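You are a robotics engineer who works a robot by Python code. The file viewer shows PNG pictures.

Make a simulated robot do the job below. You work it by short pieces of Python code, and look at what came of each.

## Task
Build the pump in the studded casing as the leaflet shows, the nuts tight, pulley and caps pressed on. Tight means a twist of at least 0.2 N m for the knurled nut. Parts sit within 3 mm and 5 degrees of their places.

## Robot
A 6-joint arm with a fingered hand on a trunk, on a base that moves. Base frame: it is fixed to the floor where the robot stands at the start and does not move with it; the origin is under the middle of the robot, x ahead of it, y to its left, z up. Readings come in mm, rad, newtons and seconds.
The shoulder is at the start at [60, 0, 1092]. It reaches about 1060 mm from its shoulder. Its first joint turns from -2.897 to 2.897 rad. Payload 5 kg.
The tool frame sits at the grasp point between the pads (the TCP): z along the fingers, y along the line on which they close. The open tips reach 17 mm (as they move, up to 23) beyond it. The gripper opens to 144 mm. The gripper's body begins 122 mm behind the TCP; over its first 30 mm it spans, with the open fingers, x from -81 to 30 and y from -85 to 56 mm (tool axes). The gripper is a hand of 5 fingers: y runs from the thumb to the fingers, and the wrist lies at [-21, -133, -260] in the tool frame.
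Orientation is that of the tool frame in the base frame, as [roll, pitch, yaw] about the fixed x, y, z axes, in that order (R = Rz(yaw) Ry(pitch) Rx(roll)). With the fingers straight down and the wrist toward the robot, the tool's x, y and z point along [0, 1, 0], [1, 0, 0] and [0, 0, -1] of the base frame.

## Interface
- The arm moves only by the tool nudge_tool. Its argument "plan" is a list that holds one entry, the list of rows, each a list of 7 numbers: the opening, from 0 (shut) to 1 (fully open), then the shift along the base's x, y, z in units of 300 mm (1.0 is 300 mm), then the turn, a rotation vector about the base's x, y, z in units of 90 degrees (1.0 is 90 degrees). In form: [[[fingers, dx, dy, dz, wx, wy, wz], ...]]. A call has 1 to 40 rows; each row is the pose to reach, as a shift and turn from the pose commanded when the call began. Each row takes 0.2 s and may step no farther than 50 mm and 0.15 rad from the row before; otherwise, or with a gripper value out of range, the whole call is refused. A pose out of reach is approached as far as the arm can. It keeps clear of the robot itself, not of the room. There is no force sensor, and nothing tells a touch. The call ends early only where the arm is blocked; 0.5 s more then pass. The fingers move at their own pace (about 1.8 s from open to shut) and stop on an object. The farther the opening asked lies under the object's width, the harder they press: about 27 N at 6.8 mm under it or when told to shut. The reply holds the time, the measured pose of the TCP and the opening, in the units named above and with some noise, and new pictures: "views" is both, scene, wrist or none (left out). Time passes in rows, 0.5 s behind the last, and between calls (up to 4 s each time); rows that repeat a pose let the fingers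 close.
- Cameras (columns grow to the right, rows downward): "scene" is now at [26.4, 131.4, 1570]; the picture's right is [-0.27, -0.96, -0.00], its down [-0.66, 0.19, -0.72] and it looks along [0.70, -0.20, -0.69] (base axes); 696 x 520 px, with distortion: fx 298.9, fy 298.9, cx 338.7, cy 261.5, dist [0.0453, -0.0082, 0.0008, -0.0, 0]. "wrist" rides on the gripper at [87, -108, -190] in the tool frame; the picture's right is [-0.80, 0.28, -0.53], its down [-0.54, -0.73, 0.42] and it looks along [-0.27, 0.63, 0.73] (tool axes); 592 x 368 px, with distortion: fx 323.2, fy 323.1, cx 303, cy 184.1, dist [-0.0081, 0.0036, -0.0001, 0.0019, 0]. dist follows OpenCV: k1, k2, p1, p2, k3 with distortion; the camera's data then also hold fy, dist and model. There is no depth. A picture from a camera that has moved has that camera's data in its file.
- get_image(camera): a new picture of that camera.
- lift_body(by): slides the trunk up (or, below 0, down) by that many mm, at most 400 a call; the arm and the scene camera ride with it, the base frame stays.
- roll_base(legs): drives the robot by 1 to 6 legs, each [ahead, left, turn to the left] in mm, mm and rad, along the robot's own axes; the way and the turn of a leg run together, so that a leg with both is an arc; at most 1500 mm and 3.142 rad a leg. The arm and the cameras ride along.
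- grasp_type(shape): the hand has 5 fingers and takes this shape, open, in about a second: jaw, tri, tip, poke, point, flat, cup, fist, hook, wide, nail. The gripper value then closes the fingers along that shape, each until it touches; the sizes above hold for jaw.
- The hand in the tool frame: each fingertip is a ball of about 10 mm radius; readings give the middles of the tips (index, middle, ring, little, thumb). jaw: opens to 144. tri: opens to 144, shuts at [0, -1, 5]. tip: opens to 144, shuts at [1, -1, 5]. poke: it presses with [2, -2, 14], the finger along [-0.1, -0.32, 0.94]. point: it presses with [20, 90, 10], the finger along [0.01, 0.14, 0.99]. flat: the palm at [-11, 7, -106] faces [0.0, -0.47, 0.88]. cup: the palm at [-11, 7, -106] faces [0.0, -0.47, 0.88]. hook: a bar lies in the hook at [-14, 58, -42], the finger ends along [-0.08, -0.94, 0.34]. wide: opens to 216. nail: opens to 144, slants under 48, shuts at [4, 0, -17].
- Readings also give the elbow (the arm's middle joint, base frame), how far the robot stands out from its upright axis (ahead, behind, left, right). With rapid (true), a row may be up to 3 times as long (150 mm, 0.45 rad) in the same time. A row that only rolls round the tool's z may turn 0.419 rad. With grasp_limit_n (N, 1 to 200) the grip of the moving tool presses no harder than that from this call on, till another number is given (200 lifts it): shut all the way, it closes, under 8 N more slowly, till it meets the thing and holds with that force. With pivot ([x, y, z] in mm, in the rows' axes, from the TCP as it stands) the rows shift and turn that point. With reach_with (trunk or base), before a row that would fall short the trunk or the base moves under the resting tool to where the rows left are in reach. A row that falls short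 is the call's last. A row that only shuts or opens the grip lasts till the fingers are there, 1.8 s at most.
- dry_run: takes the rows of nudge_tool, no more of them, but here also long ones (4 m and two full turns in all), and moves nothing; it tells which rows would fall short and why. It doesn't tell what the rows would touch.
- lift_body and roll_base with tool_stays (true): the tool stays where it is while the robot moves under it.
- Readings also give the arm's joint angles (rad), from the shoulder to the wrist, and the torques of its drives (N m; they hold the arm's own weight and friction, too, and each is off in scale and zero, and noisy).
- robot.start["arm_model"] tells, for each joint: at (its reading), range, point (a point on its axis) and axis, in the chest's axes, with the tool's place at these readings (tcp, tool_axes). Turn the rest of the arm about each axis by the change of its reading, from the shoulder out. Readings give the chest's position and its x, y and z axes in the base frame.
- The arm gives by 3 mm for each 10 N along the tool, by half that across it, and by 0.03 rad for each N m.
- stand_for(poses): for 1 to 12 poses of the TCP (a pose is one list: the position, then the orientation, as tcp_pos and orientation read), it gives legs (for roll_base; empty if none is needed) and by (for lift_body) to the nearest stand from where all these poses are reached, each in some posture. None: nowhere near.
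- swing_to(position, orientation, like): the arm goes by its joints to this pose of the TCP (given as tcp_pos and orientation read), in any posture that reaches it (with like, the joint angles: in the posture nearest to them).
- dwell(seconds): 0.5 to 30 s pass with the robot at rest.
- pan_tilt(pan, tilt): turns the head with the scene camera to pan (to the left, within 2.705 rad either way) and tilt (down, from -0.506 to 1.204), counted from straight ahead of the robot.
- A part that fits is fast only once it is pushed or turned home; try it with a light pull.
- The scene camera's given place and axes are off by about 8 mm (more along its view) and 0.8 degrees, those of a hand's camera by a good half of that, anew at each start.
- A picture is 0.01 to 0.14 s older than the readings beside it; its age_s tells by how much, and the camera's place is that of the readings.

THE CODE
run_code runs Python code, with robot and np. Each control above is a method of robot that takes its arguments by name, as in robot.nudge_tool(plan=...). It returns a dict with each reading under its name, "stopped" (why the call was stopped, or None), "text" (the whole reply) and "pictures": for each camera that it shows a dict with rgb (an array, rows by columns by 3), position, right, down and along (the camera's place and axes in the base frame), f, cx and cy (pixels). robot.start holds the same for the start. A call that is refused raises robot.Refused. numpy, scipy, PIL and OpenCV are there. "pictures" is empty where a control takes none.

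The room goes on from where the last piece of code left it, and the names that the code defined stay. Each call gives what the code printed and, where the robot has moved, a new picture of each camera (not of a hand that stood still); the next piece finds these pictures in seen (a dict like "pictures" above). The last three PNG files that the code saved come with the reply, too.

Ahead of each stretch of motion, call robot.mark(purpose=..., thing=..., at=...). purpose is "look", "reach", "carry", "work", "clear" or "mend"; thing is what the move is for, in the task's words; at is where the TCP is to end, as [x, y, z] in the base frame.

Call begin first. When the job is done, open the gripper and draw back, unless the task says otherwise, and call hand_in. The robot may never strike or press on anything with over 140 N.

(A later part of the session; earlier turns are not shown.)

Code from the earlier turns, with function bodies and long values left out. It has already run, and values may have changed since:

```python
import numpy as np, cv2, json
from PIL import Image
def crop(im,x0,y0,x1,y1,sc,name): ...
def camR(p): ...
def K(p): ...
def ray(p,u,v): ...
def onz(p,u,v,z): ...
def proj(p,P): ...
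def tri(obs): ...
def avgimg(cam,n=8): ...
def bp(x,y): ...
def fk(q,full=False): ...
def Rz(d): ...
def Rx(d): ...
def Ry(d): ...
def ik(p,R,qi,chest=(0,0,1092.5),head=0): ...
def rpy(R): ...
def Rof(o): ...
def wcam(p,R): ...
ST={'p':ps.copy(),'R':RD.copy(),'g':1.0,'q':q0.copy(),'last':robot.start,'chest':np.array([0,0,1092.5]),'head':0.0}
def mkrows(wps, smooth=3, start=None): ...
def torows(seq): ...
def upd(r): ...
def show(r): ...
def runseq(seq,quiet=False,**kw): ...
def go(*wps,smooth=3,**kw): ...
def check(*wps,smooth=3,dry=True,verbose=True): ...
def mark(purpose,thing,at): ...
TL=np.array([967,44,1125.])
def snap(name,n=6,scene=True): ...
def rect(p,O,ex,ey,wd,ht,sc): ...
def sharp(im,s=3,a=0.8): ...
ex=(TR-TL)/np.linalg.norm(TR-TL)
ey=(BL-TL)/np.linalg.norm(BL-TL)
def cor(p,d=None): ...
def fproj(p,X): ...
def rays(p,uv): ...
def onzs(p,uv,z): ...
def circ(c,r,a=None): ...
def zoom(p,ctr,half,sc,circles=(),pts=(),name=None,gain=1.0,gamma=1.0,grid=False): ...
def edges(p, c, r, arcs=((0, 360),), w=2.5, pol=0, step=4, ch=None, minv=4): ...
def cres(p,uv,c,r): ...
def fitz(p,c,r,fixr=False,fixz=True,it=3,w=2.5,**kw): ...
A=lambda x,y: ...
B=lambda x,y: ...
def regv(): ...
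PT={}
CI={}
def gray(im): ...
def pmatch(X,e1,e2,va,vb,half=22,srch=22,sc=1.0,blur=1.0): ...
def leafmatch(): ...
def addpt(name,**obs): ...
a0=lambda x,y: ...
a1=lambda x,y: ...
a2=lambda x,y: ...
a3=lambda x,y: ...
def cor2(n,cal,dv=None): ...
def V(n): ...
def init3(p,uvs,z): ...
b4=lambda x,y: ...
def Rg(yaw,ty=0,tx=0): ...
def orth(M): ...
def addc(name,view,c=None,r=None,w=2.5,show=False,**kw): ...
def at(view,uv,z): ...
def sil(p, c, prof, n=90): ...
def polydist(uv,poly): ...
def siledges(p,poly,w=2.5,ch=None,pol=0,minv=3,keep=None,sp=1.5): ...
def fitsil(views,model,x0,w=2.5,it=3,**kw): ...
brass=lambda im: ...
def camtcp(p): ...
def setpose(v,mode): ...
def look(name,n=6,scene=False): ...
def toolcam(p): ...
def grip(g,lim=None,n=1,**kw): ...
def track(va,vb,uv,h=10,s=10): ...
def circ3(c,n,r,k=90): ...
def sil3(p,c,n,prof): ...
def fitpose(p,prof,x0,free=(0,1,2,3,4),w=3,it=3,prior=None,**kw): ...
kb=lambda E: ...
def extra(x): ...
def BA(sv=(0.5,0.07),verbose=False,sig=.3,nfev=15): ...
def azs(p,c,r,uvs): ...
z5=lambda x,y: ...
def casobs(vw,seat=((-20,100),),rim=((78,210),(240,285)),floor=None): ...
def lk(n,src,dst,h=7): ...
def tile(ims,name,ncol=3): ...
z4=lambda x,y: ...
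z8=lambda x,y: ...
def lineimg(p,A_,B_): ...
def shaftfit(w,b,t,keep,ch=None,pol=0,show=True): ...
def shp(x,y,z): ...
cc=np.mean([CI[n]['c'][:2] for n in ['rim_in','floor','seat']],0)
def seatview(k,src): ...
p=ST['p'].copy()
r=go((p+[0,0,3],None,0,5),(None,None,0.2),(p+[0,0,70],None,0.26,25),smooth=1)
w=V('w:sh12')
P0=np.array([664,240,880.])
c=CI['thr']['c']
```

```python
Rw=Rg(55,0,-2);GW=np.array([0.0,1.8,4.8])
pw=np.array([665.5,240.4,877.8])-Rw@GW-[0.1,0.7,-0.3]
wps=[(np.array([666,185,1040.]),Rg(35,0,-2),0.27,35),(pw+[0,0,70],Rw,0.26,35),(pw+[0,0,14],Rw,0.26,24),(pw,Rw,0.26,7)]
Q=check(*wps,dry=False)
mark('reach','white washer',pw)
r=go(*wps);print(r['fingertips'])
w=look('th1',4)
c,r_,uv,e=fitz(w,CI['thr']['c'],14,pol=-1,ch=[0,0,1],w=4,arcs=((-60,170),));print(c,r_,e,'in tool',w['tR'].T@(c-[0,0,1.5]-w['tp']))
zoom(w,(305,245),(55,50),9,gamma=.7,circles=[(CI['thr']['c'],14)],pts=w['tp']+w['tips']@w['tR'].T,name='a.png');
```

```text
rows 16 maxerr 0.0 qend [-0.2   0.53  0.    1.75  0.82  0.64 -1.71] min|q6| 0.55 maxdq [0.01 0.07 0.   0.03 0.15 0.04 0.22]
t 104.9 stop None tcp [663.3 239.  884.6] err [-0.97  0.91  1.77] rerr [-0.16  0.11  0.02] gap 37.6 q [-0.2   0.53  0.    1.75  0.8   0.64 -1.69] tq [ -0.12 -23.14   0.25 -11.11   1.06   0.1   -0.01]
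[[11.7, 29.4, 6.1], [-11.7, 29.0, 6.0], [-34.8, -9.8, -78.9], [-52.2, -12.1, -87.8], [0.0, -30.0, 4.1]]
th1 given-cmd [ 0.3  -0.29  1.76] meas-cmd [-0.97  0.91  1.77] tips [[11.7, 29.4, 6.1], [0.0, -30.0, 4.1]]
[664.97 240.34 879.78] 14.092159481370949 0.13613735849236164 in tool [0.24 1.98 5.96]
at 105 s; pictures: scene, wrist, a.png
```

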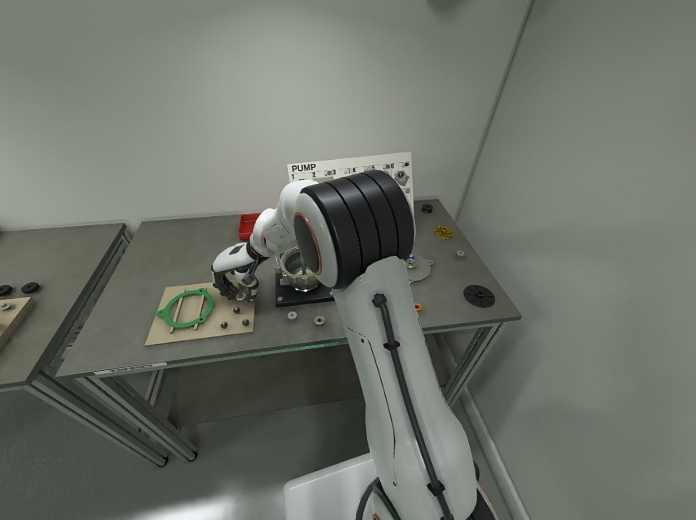

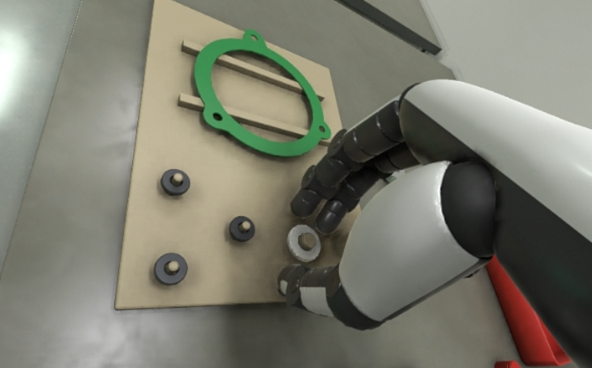

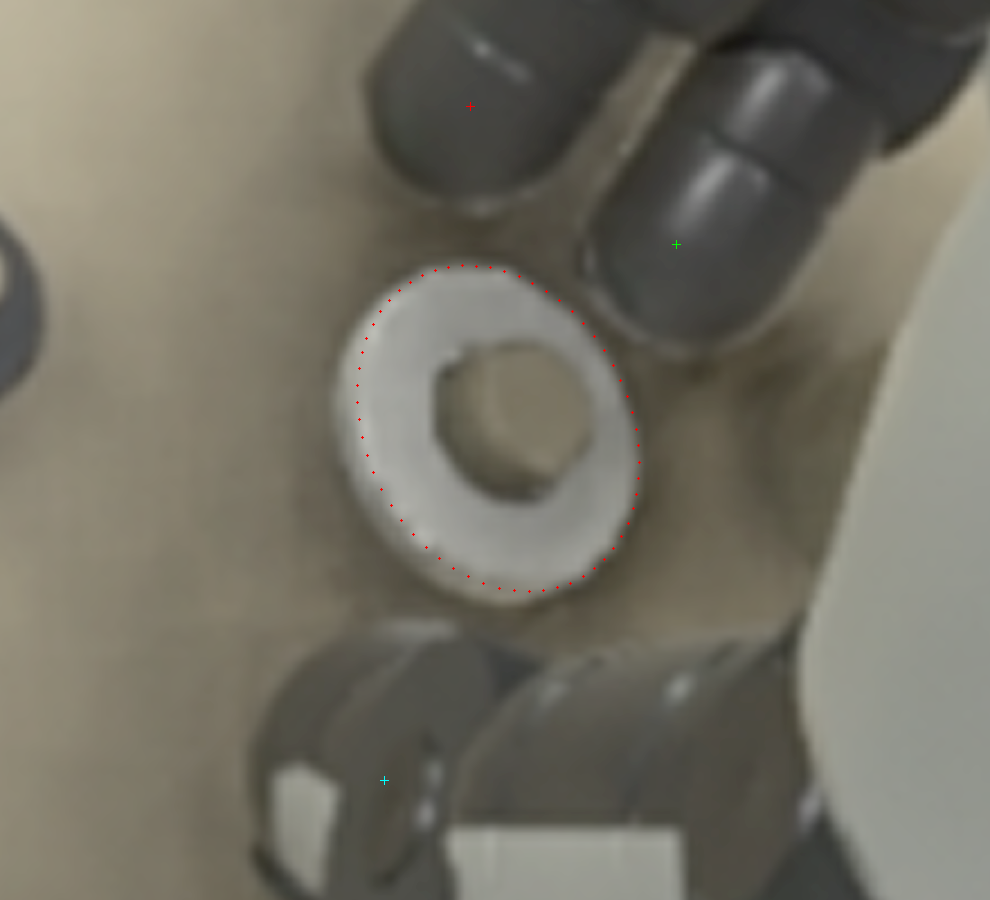

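```python
pw=ST['p']+[0,0,1.0]
r=runseq([(pw,Rw,0.0)]*3,grasp_limit_n=7);print(r['fingertips'])
w=look('th2',3)
mark('carry','white washer',[670,48,980])
r=go((pw+[0,0,10],None,0,4),(pw+[0,0,28],None,0,9),smooth=2);print(r['fingertips'])
w=look('th3',4)
tile([zoom(V('w:th%d'%k),(305,245),(40,40),11,gamma=.7,grid=True) for k in (2,3)],'a.png')
```

```text
t 105.9 stop None tcp [664.6 238.6 884.9] err [0.33 0.51 1.07] rerr [-0.08  0.12  0.19] gap 20.1 q [-0.2   0.53  0.    1.75  0.8   0.64 -1.69] tq [  0.42 -24.15   0.48 -10.85   1.15   0.25  -0.01]
[[12.3, 19.9, 5.8], [-12.1, 19.6, 5.9], [-34.8, -9.8, -78.9], [-52.2, -12.1, -87.8], [-0.3, -22.6, 4.5]]
th2 given-cmd [0.37 0.97 0.43] meas-cmd [0.33 0.51 1.07] tips [[12.3, 19.9, 5.8], [-0.3, -22.6, 4.5]]
t 107.6 stop None tcp [664.8 239.1 911.3] err [ 0.53  1.01 -0.53] rerr [-0.06  0.04  0.19] gap 14.1 q [-0.2   0.48  0.    1.74  0.73  0.68 -1.63] tq [  0.04 -25.39   0.31 -12.59   1.43   0.09   0.04]
[[11.9, 13.5, 5.6], [-12.6, 14.2, 5.4], [-35.3, -8.0, -87.4], [-52.1, -10.8, -96.4], [0.5, -18.3, 2.7]]
th3 given-cmd [ 0.73  0.34 -0.6 ] meas-cmd [ 0.53  1.01 -0.53] tips [[11.9, 13.5, 5.6], [0.5, -18.3, 2.7]]
at 108 s; pictures: scene, wrist, a.png
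```

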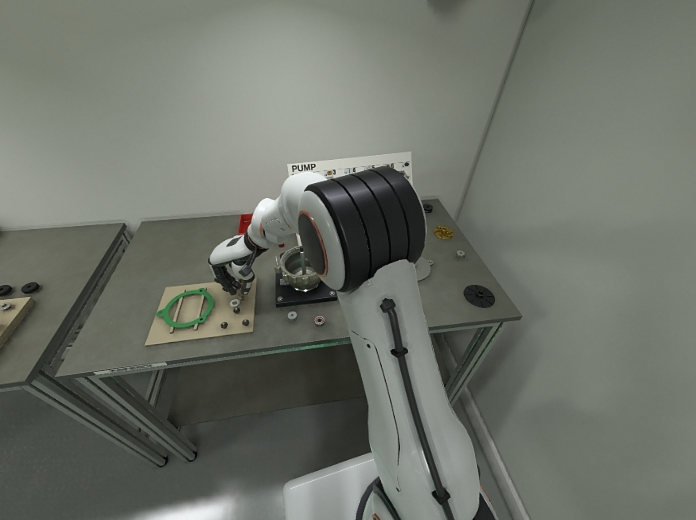

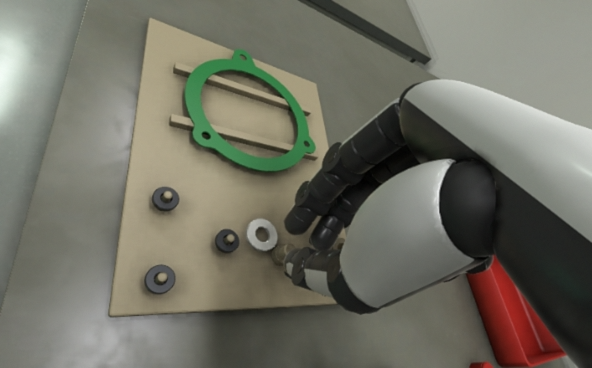

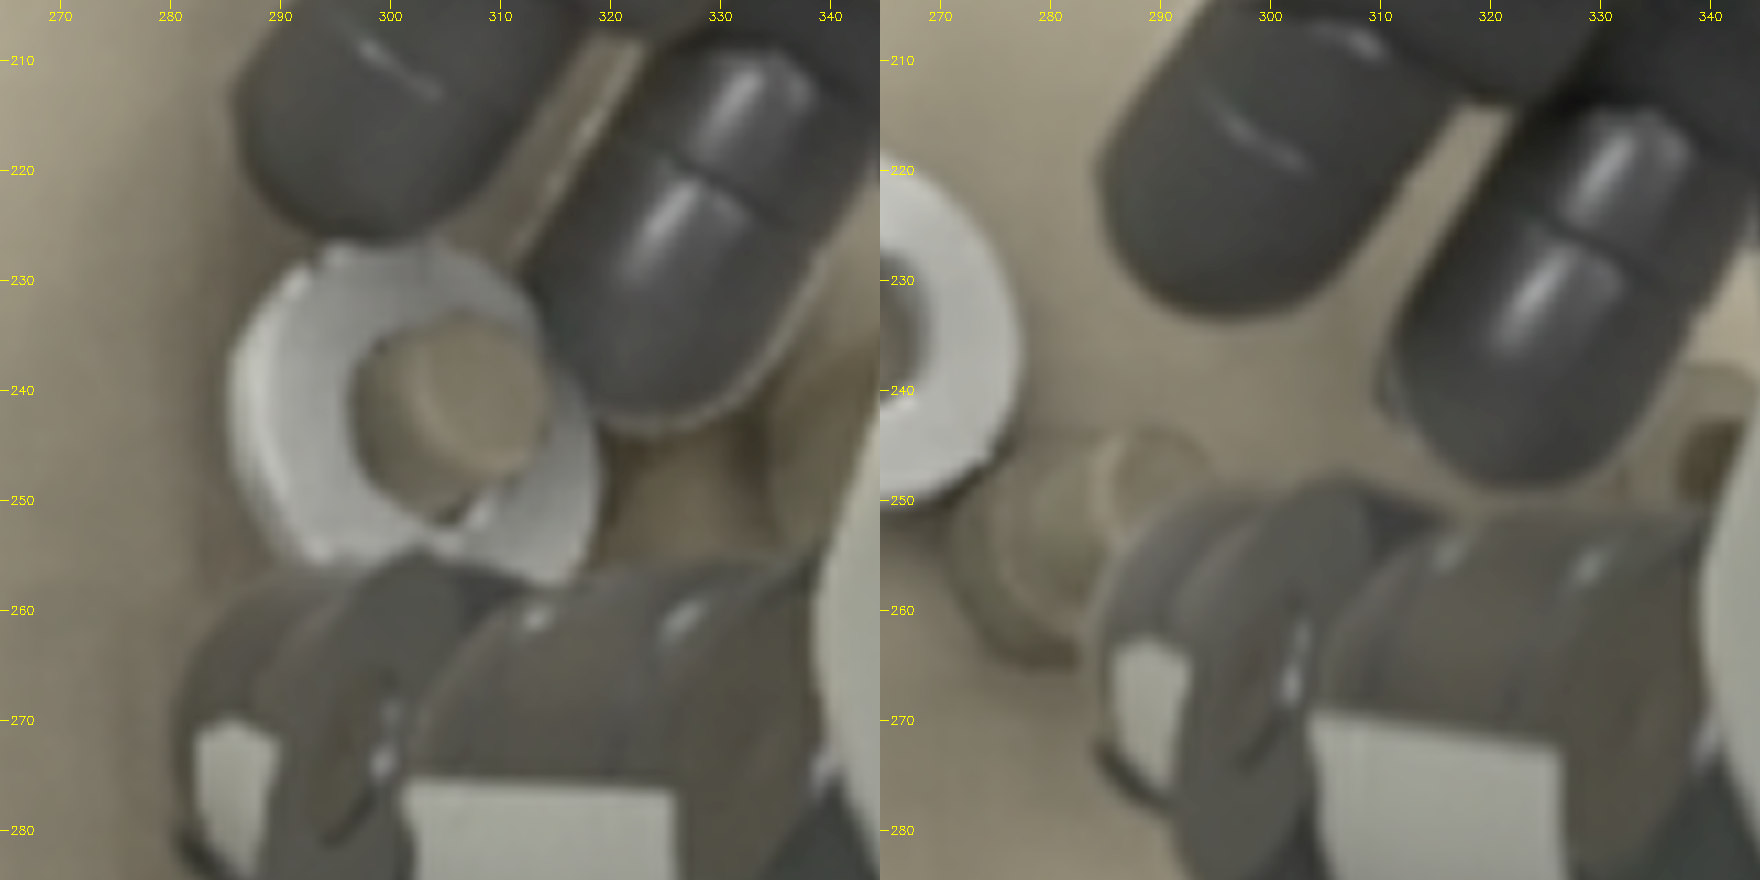

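```python
w=look('th4',6,scene=True);print(ST['last']['fingertips'])
tile([zoom(w,(255,245),(48,36),11,gamma=.8,grid=True),zoom(V('s:th4'),(238,304),(18,18),22,grid=True)],'a.png')
for z in (869.2,872,875):
    c,r_,uv,e=fitz(w,at('w:th4',(262,234.5),z),14,pol=-1,ch=[0,0,1],w=4,arcs=((-40,170),));print(c,r_,e,fitz(w,c,6.5,pol=1,ch=[0,0,1],step=8)[:2], fproj(V('s:th4'),c))
x,E=fitpose(w,[(14,0),(14,-3)],[*c[:2],872,0,0],ch=[0,0,1],pol=-1,w=4)
```

```text
th4 given-cmd [ 0.63  0.35 -0.89] meas-cmd [ 0.53  1.01 -0.53] tips [[11.9, 13.5, 5.6], [0.5, -18.3, 2.7]]
[[11.9, 13.5, 5.6], [-12.6, 14.2, 5.4], [-35.3, -8.0, -87.4], [-52.1, -10.8, -96.4], [0.5, -18.3, 2.7]]
[653.81 260.81 869.2 ] 13.931527234203871 0.11902887100067057 (array([653.63, 260.79, 869.2 ]), np.float64(6.554663991686345)) [234.18 302.4 ]
[652.15 259.92 872.  ] 13.770481098164286 0.12319458993717661 (array([651.99, 259.92, 872.  ]), np.float64(6.475424162588286)) [234.29 302.16]
[650.4  259.01 875.  ] 13.561692622158803 0.1163515245773494 (array([650.23, 258.98, 875.  ]), np.float64(6.387382272047592)) [234.39 301.9 ]
pose [657.21 262.63 864.8    3.46   2.17] n 66 med 0.13
at 108 s; pictures: a.png
```

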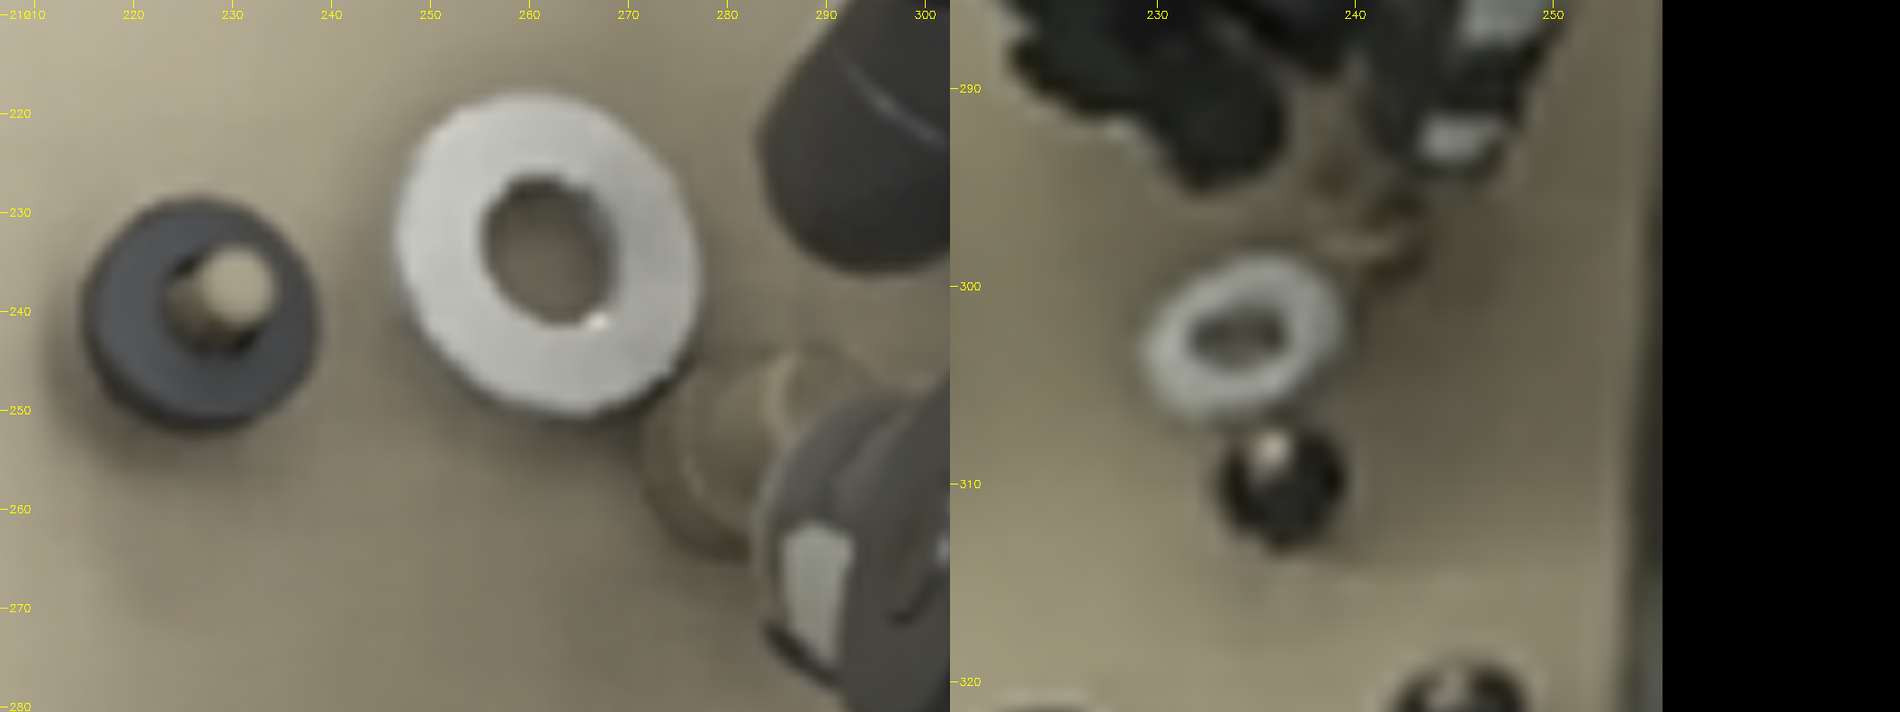

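```python
for k in ['th1','th3']:
    addpt('w1p',**{'w_'+k:{'th1':(244.8,225.5),'th3':(230.6,237.3)}[k]})
ims=[]
WP={'w1':np.array([616,254,880.]),'w2':np.array([575,288,880.]),'w3':np.array([569,232,880.])}
for k in ['th1','th4','bush29']:
    for n in WP: ims.append(zoom(V('w:'+k),WP[n],20,9,grid=True,gamma=.7))
tile(ims,'a.png',3)
im=rect(V('w:th4'),[760,470,876],[0,-1,0],[-1,0,0],280,230,4)
for x in range(540,761,20): cv2.putText(im,str(x),(2,int((760-x)*4)+4),0,.45,(255,255,0))
for y in range(200,471,20): cv2.putText(im,str(y),(int((470-y)*4)-12,12),0,.45,(255,255,0))
Image.fromarray(im).save('b.png')
```

```text
at 108 s; pictures: a.png, b.png
```

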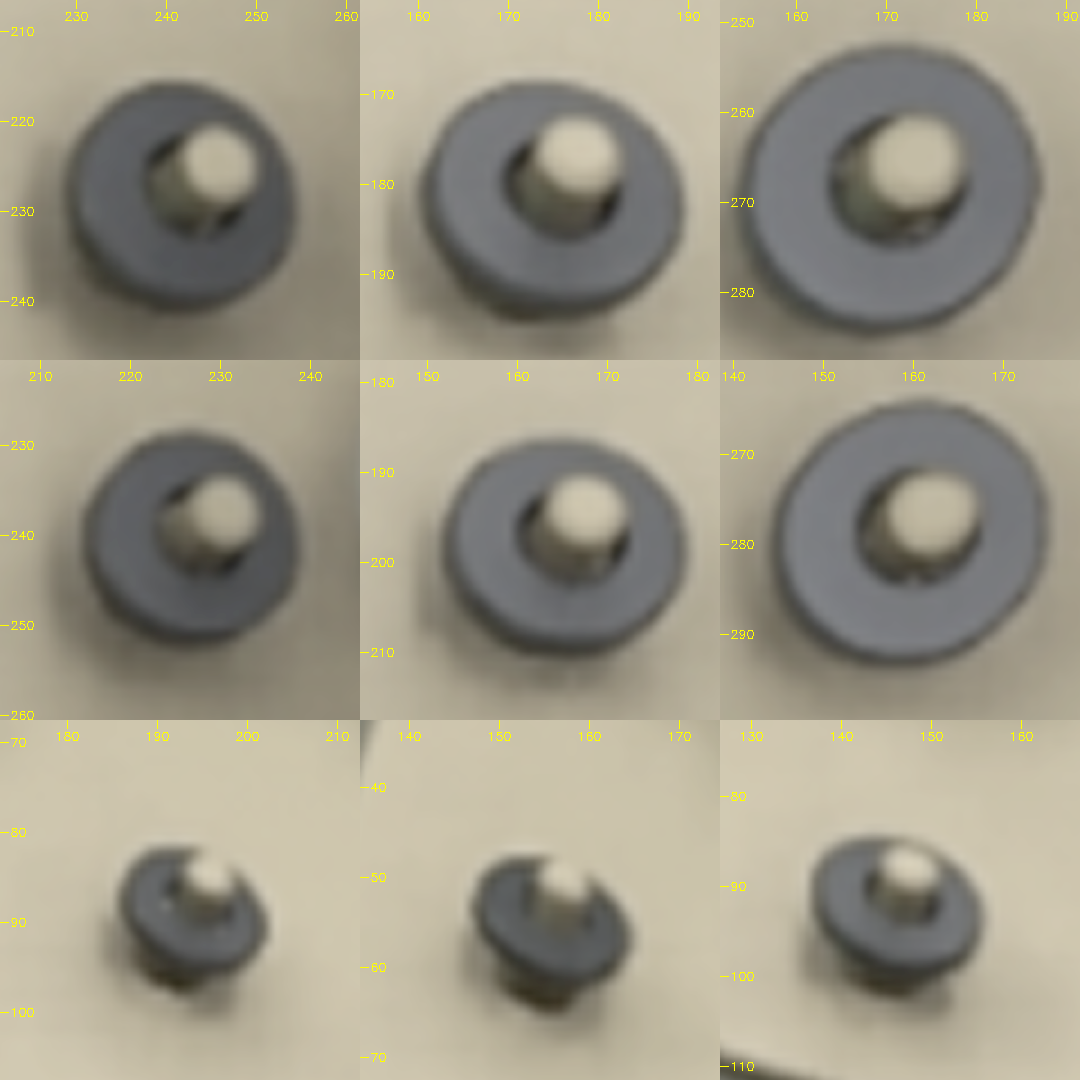

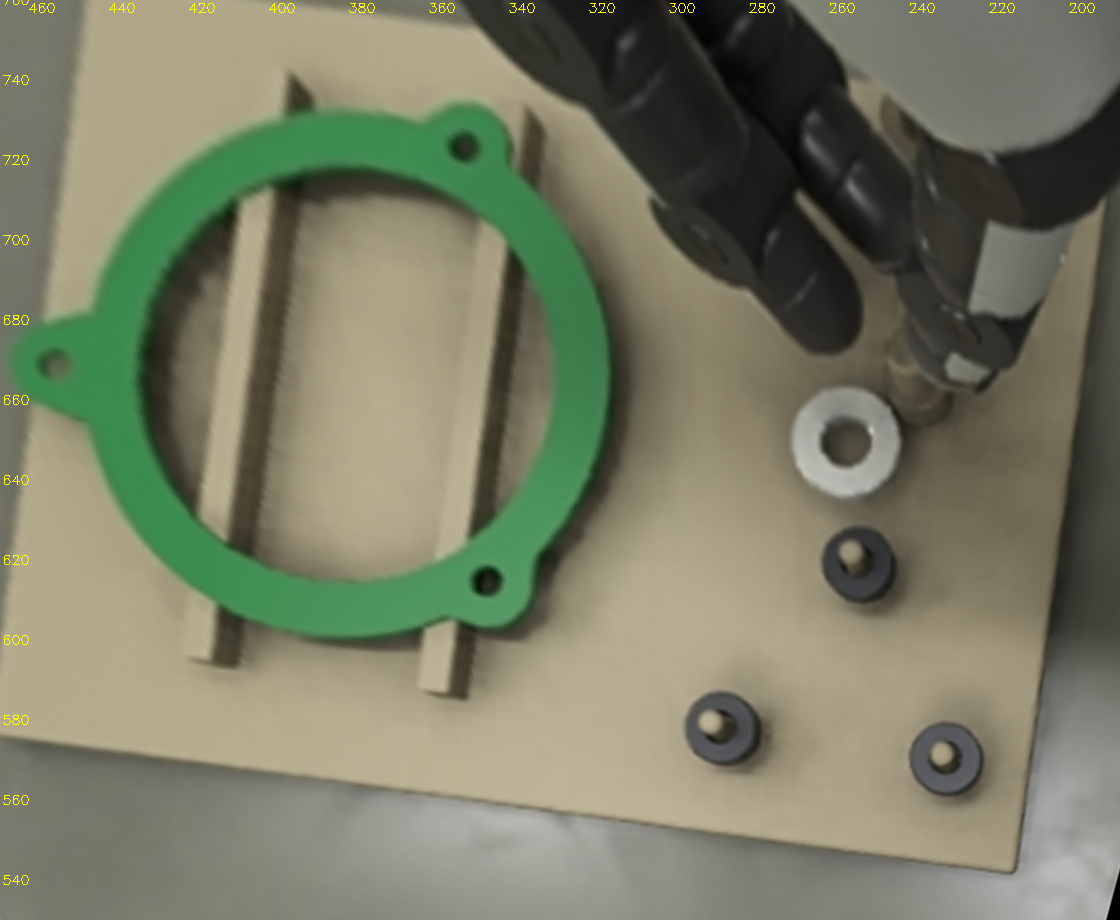

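```python
Rn=Rg(52);GN=np.array([3.0,-0.6,-17])
tc=np.array([653.8,260.8])
pn=np.r_[tc,0]-Rn@GN-[0.2,0.9,0];pn[2]=856.0
mark('mend','white washer',pn)
r=robot.grasp_type(shape='nail');upd(r);ST['g']=1.0
r=runseq([(ST['p']+(pn+[0,0,40]-ST['p'])*s,Rn,1-0.74*s) for s in np.linspace(1/7,1,7)])
r=go((pn+[0,0,12],Rn,0.26,12),(pn,Rn,0.26,5),smooth=2);print(r['fingertips'])
w=look('th5',4)
c,r_,uv,e=fitz(w,[*tc,869.2],6.5,pol=1,ch=[0,0,1],w=4,step=8);print(c,r_,e,'in tool',w['tR'].T@(c-w['tp']))
zoom(w,(310,240),(60,60),8,gamma=.7,circles=[([*tc,869.2],14)],pts=w['tp']+w['tips']@w['tR'].T,name='a.png');
```

```text
t 110.7 stop None tcp [656.3 259.  895.1] err [-0.03  0.47 -0.9 ] rerr [-0.22  0.24 -0.02] gap 44.2 q [-0.26  0.5   0.    1.75  0.69  0.59 -1.46] tq [  0.58 -25.89   0.23 -12.25   1.36  -0.21  -0.03]
t 112.4 stop None tcp [656.4 261.2 860. ] err [0.07 2.67 4.  ] rerr [ 0.11  0.2  -0.14] gap 39.0 q [-0.26  0.56  0.    1.75  0.81  0.54 -1.58] tq [  1.05 -22.26   0.28  -9.78   0.29  -0.58  -0.09]
[[3.2, 29.2, -17.8], [-12.4, -4.7, -66.4], [-34.9, -9.5, -77.4], [-51.6, -12.1, -88.3], [2.0, -30.4, -18.3]]
th5 given-cmd [1.6  2.22 4.  ] meas-cmd [0.07 2.67 4.  ] tips [[3.2, 29.2, -17.8], [2.0, -30.4, -18.3]]
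[652.04 260.58 869.2 ] 6.55841383847371 0.1277024705136055 in tool [  3.93  -2.83 -10.16]
at 112 s; pictures: scene, wrist, a.png
```

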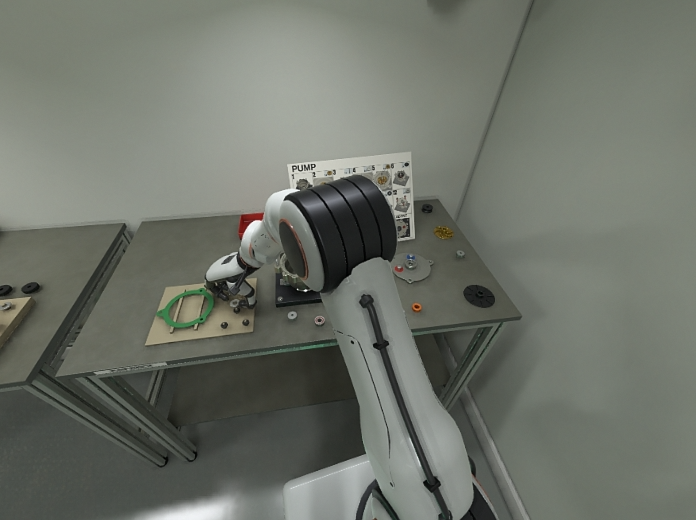

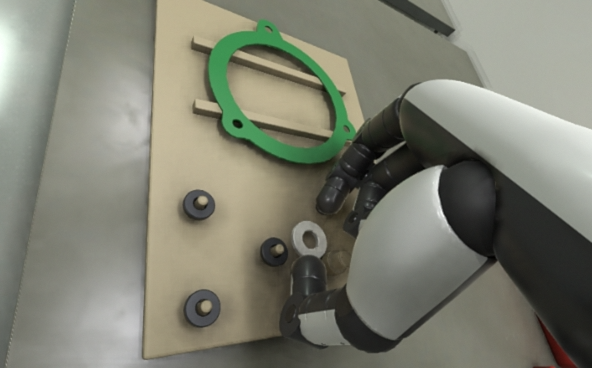

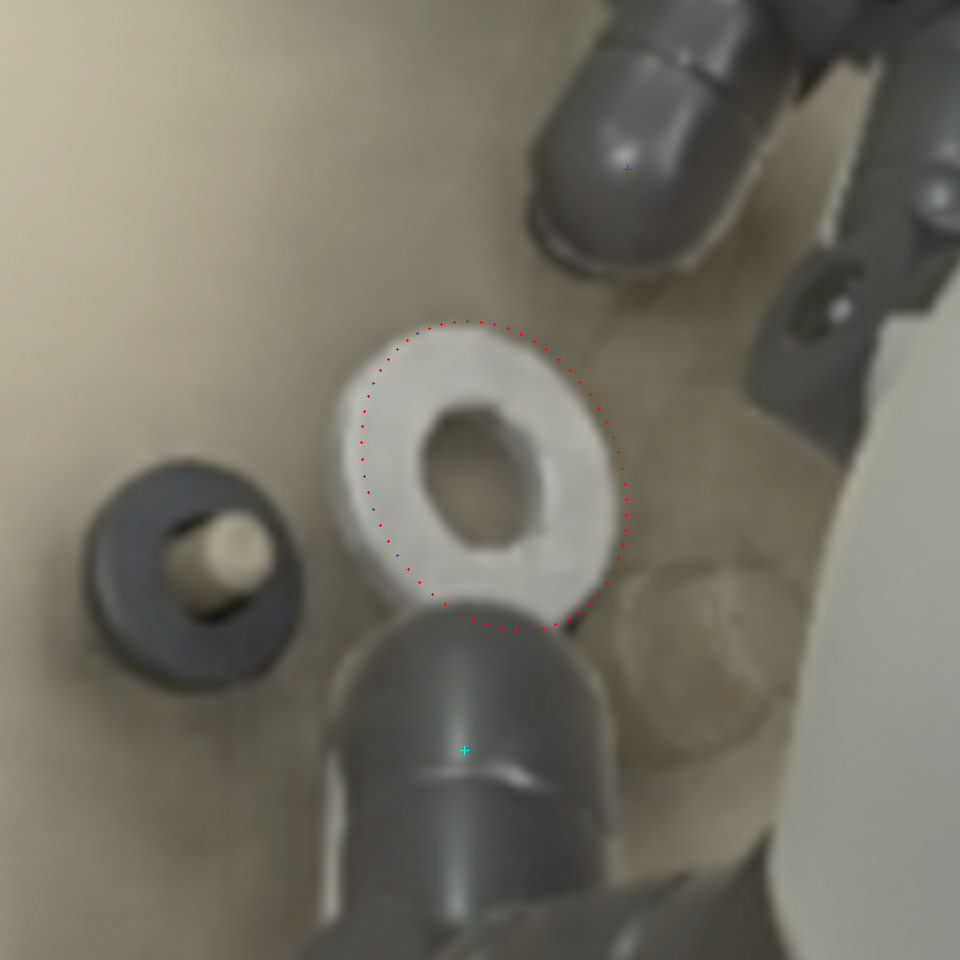

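```python
r=grip(0.0,5,n=1);print(r['fingertips'])
w=look('th6',3)
mark('carry','white washer',[670,48,1000])
r=runseq([(pn+[0,0,8*i],Rn,0.0) for i in range(1,5)]);print(r['fingertips'])
w=look('th7',4)
tile([zoom(V('w:th%d'%k),(310,238),(40,40),11,gamma=.7,grid=True) for k in (6,7)],'a.png')
```

```text
t 113.1 stop None tcp [656.9 261.  859.9] err [0.57 2.47 3.9 ] rerr [ 0.08  0.16 -0.14] gap 29.6 q [-0.26  0.56  0.    1.75  0.81  0.54 -1.58] tq [  0.6  -22.05   0.42  -9.2    0.19  -0.2   -0.08]
[[2.4, 23.8, -16.6], [-12.4, -4.7, -66.4], [-34.9, -9.5, -77.4], [-51.6, -12.1, -88.3], [2.9, -25.6, -17.8]]
th6 given-cmd [2.7  0.94 4.54] meas-cmd [0.57 2.47 3.9 ] tips [[2.4, 23.8, -16.6], [2.9, -25.6, -17.8]]
t 114.5 stop None tcp [656.5 260.2 888.6] err [0.17 1.67 0.6 ] rerr [-0.09  0.22 -0.02] gap 18.5 q [-0.26  0.51  0.    1.75  0.71  0.58 -1.49] tq [  0.53 -25.87   0.19 -12.57   1.12  -0.12   0.04]
[[3.8, 18.5, -16.6], [-11.8, -5.0, -77.4], [-35.6, -8.8, -86.8], [-52.3, -9.3, -95.3], [3.4, -22.9, -18.1]]
th7 given-cmd [0.54 0.73 0.85] meas-cmd [0.17 1.67 0.6 ] tips [[3.8, 18.5, -16.6], [3.4, -22.9, -18.1]]
at 115 s; pictures: scene, wrist, a.png
```

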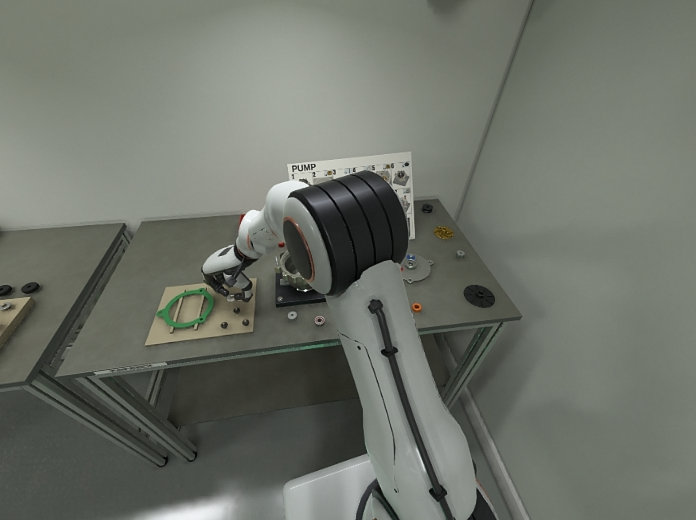

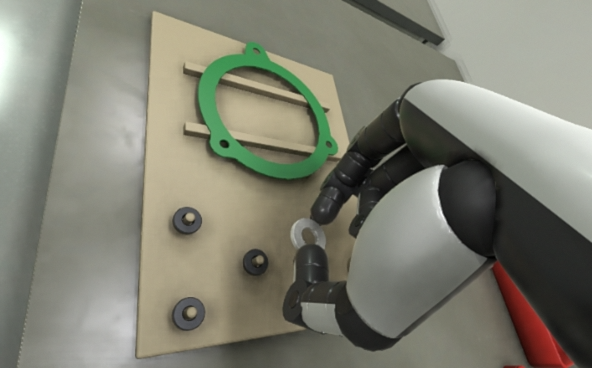

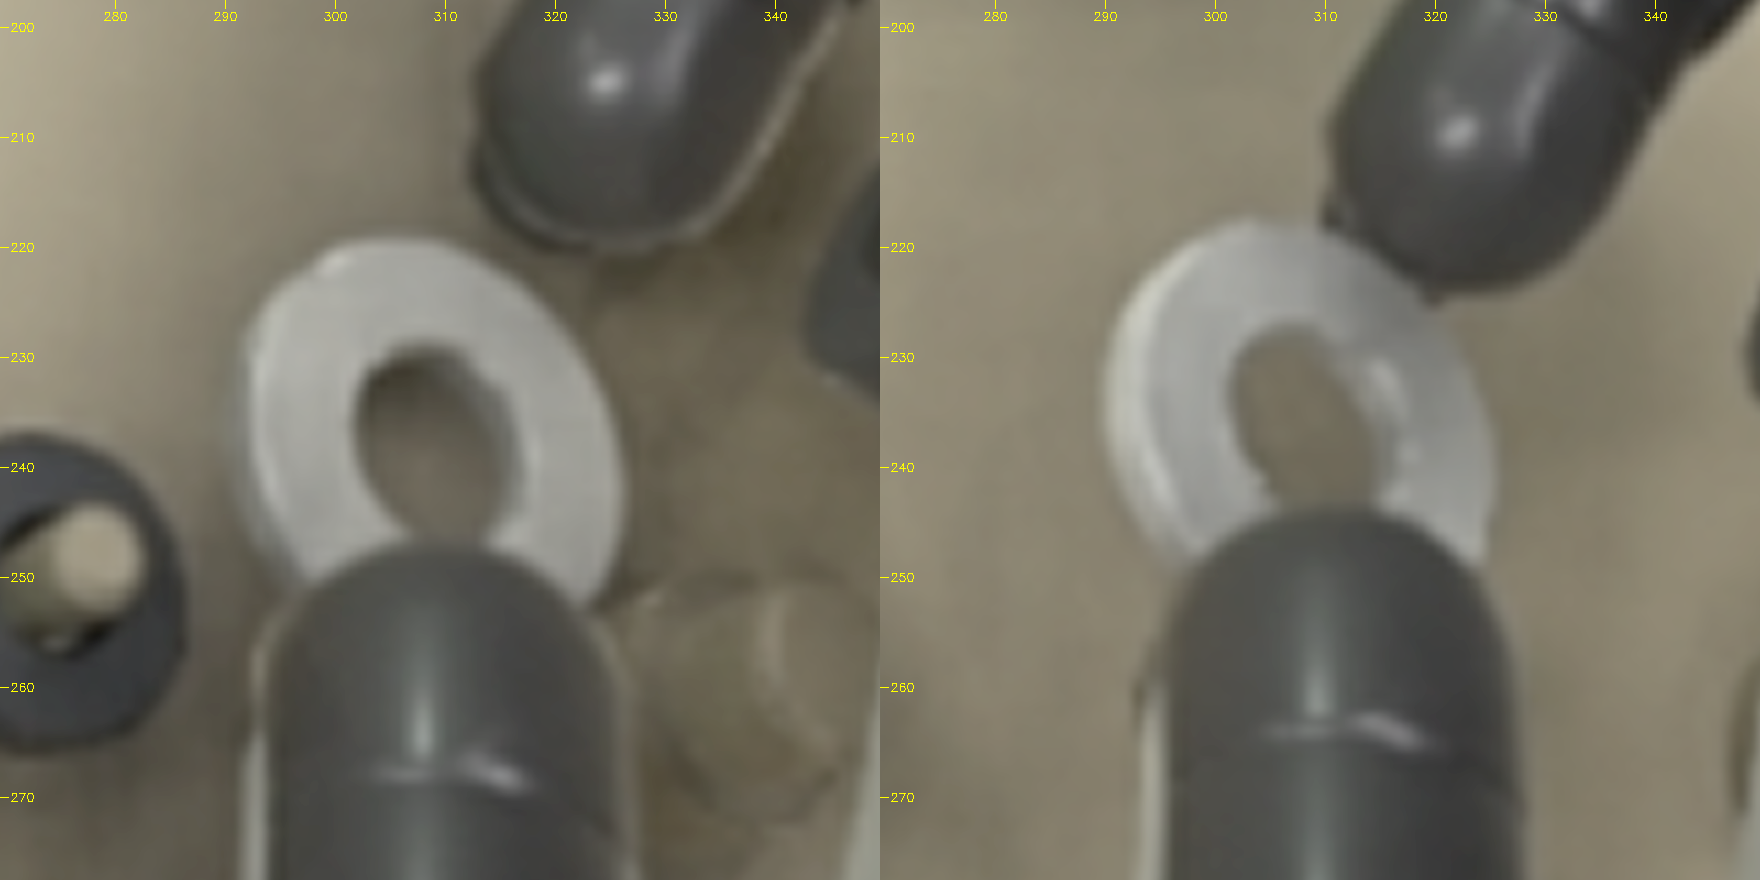

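```python
w=V('w:th7')
kw_=lambda E:(E[:,1]<246)&~((E[:,0]>308)&(E[:,1]<227))
c0=w['tp']+w['tR']@np.array([4,-1.8,-9.8])
x,E=fitpose(w,[(14,0),(14,-3)],[*c0,0,0],ch=[0,0,1],pol=-1,w=3,keep=kw_,prior=lambda x:[(x[2]-c0[2])/.3]);hw=w['tR'].T@(x[:3]-w['tp']);print(hw)
x2,E=fitpose(w,[(14,0),(14,-3)],[*c0,0,0],free=(0,1),ch=[0,0,1],pol=-1,w=3,keep=kw_);print(w['tR'].T@(x2[:3]-w['tp']))
SH=np.array([*cc,1021.5])
pt=SH+[0,0,11]-Rn@hw-[0.2,0.5,0.3]
wps=[(np.array([658,240,1000.]),None,0,35),(np.array([662,170,1055.]),None,0,38),(pt+[0,0,22],None,0,35),(pt,None,0,10)]
Q=check(*wps,dry=False)
mark('carry','white washer',pt)
r=go(*wps);print(r['fingertips'])
w=look('th8',6,scene=True)
tile([zoom(w,(300,242),(40,36),11,gamma=.7,grid=True,circles=[(SH,3.6),(SH-[0,0,15],6),(w['tp']+w['tR']@hw,14)]),zoom(V('s:th8'),SH,(22,20),20,grid=True,circles=[(SH,3.6),(w['tp']+w['tR']@hw,14)])],'a.png')
```

```text
pose [652.29 261.96 898.34   1.19   2.21] n 41 med 0.11
[ 4.9  -0.73 -9.8 ]
pose [652.26 261.91 898.34   0.     0.  ] n 41 med 0.13
[ 4.9  -0.79 -9.8 ]
rows 16 maxerr 0.0 qend [ 0.13  0.35  0.    1.63  0.41  1.09 -1.7 ] min|q6| 0.59 maxdq [0.06 0.04 0.   0.02 0.07 0.06 0.07]
t 118.1 stop None tcp [ 674.6   45.  1022.4] err [ 0.81 -0.37 -0.  ] rerr [-0.05  0.18 -0.02] gap 18.0 q [ 0.13  0.36  0.    1.62  0.41  1.09 -1.7 ] tq [  0.26 -24.11   0.16 -13.44   2.19   0.22   0.  ]
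[[3.8, 18.5, -16.6], [-11.8, -5.0, -77.4], [-36.0, -7.7, -86.6], [-52.3, -9.3, -95.3], [2.7, -23.6, -17.5]]
th8 given-cmd [ 0.99 -0.26  0.23] meas-cmd [ 0.81 -0.37 -0.  ] tips [[3.8, 18.5, -16.6], [2.7, -23.6, -17.5]]
at 118 s; pictures: scene, wrist, a.png
```

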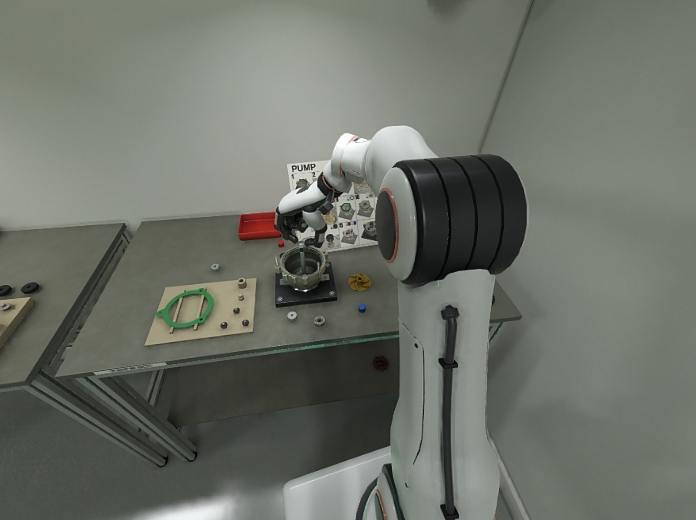

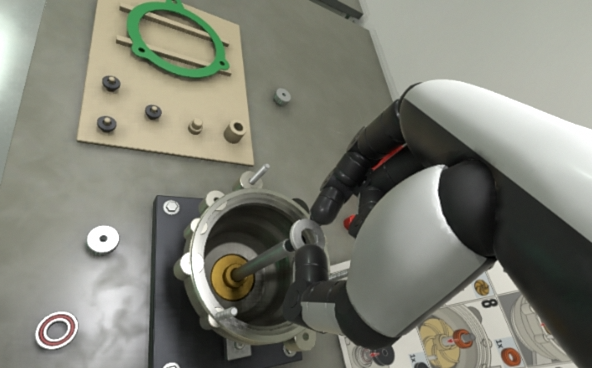

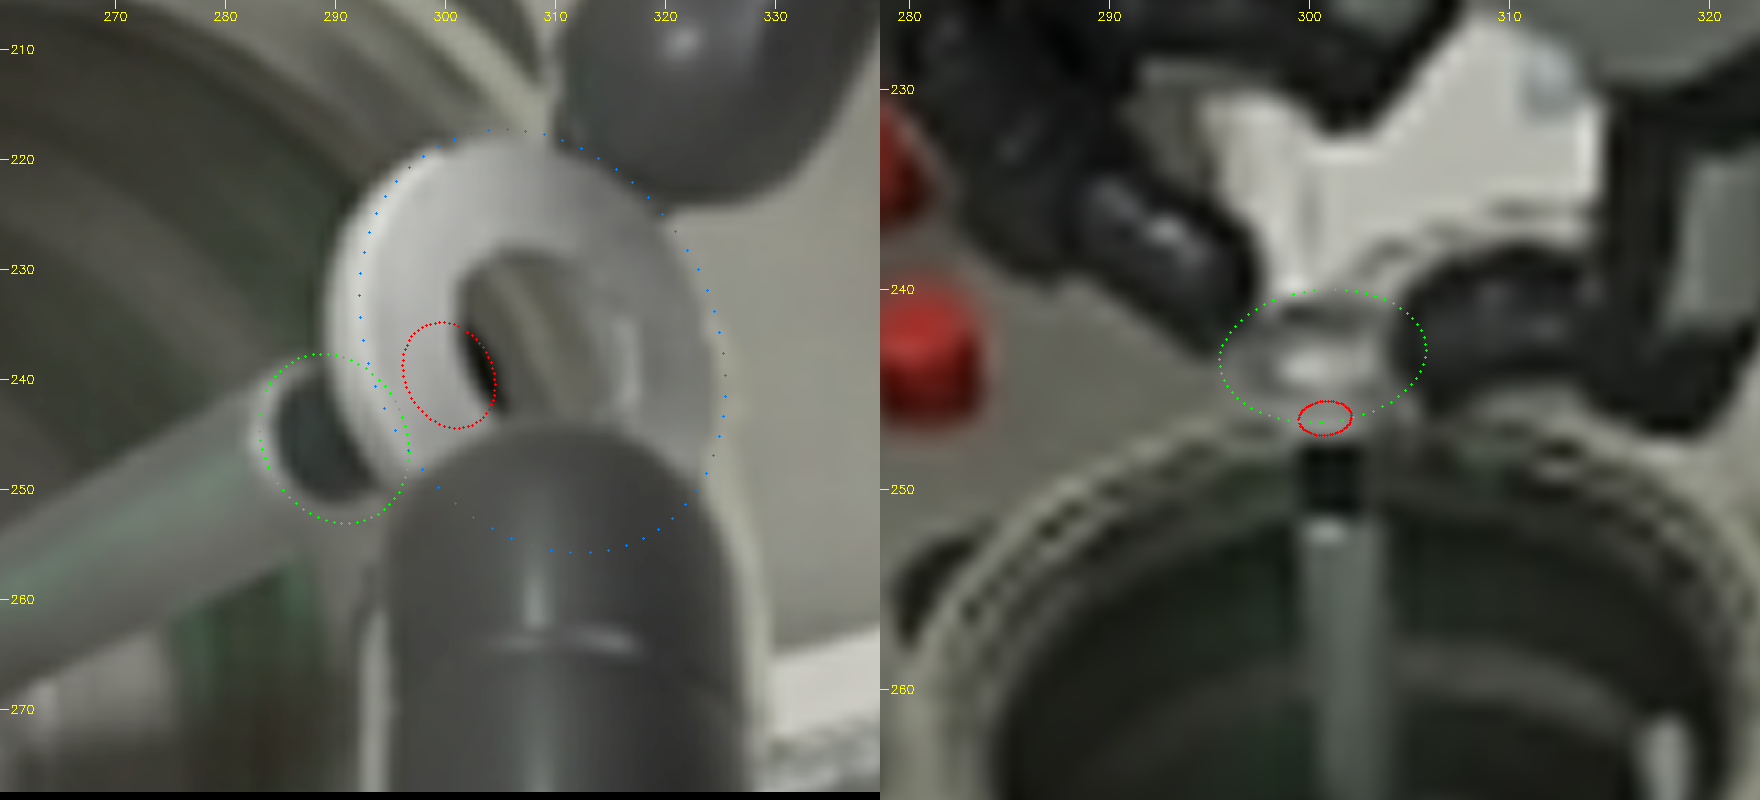

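```python
pt=ST['p']+[-0.6,0.3,0]
mark('carry','white washer',pt-[0,0,31])
r=go((pt-[0,0,4],None,0,4),(pt-[0,0,31],None,0,5),smooth=2);print(r['fingertips'])
w=look('th9',3)
zoom(w,(305,242),(45,40),11,gamma=.7,grid=True,circles=[(SH,3.6),(SH-[0,0,15],6)],name='a.png');
```

```text
t 120.1 stop None tcp [673.2  46.  991.2] err [ 0.01  0.33 -0.2 ] rerr [-0.05  0.18 -0.02] gap 18.0 q [ 0.13  0.38  0.    1.66  0.46  1.03 -1.74] tq [  0.06 -24.51   0.   -13.     2.08   0.37  -0.04]
[[3.8, 18.5, -16.6], [-11.8, -5.0, -77.4], [-36.0, -7.7, -86.6], [-52.3, -9.3, -95.3], [2.7, -23.6, -17.5]]
th9 given-cmd [ 0.57 -0.32 -0.21] meas-cmd [ 0.01  0.33 -0.2 ] tips [[3.8, 18.5, -16.6], [2.7, -23.6, -17.5]]
at 120 s; pictures: scene, wrist, a.png
```

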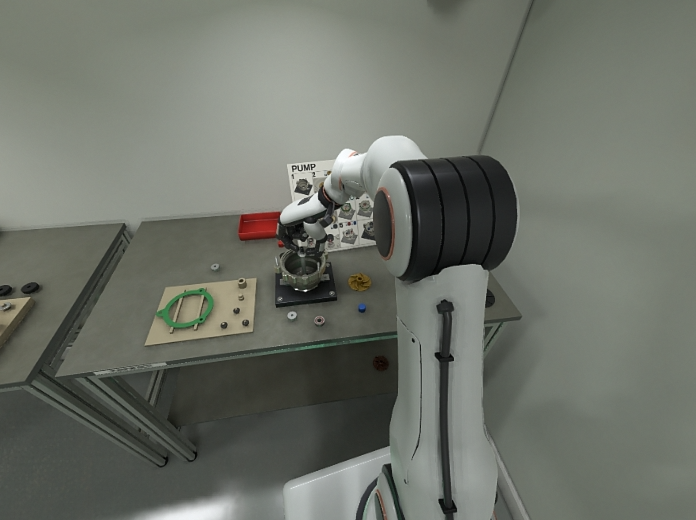

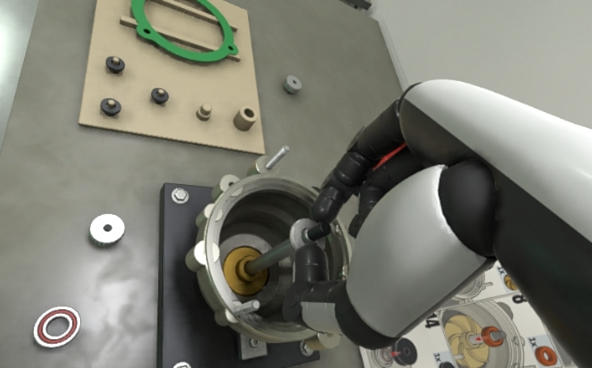

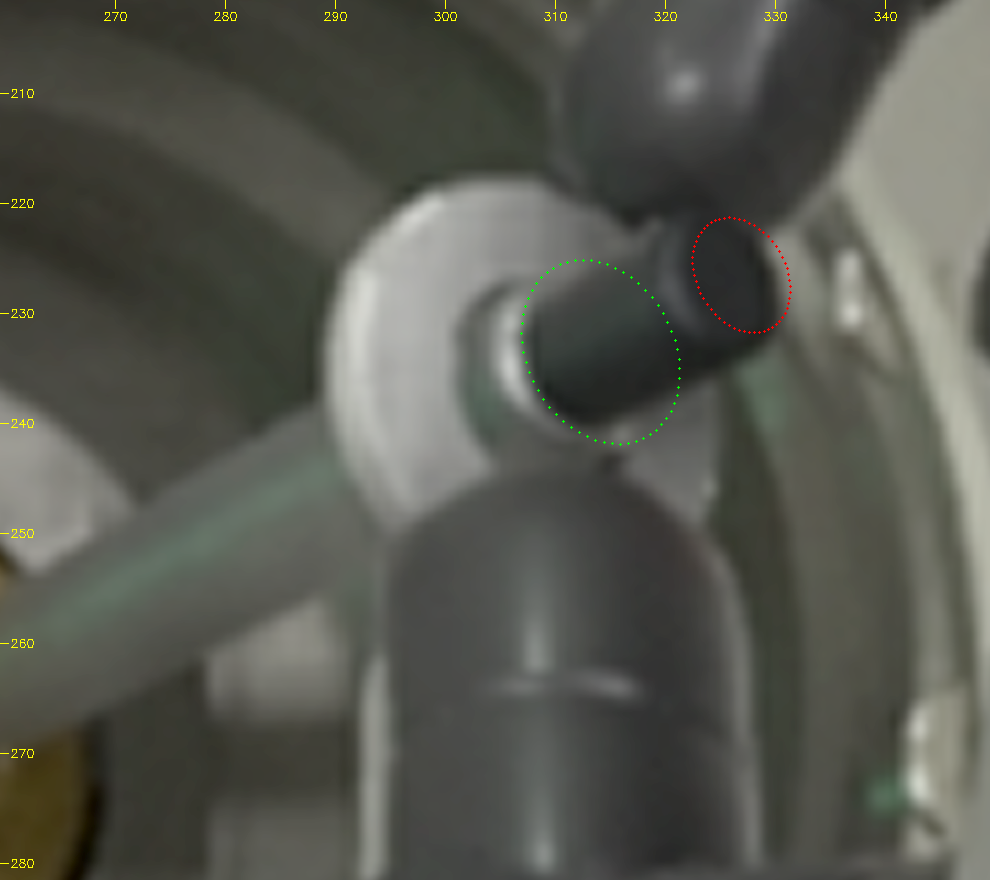

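```python
p=ST['p'].copy()
mark('clear','white washer',p+[0,0,50])
r=go((None,None,0.26),(p+[0,0,50],None,0.3,20),smooth=1)
w=look('th10',6,scene=True)
I1=np.array([634,-117.8,868]);I2=np.array([791,-503,868.])
def top(k,c,half,sc=6,g=.8):
    return (255*(rect(V(k),[c[0]+half,c[1]+half,c[2]],[0,-1,0],[-1,0,0],2*half,2*half,sc)/255.)**g).astype(np.uint8)
ims=[zoom(w,[*cc,900],(30,30),8,gamma=.8,circles=[([*cc,902],14)]),top('w:sh12',I1,42),top('w:sh12',I2,42),top('w:0',I1,42),top('s:0',I1,42),top('s:0',I2,42)]
for k in ['leaf1','th9','th10']:
    for a,b in [(325,72),(50,168)]:
        ims.append(sharp(rect(V('w:'+k),TL+(a-42)*ex+(b-48)*ey,ex,ey,84,84,6)))
tile(ims,'a.png',4)
```

```text
t 122.4 stop None tcp [ 673.7   45.8 1041.9] err [0.51 0.13 0.5 ] rerr [-0.07  0.06 -0.14] gap 41.1 q [ 0.13  0.34  0.    1.6   0.38  1.13 -1.68] tq [  0.15 -23.7    0.44 -13.77   2.18   0.41  -0.03]
th10 given-cmd [1.17 0.35 0.58] meas-cmd [0.51 0.13 0.5 ] tips [[2.0, 30.6, -16.2], [1.8, -33.5, -17.8]]
at 122 s; pictures: scene, wrist, a.png
```

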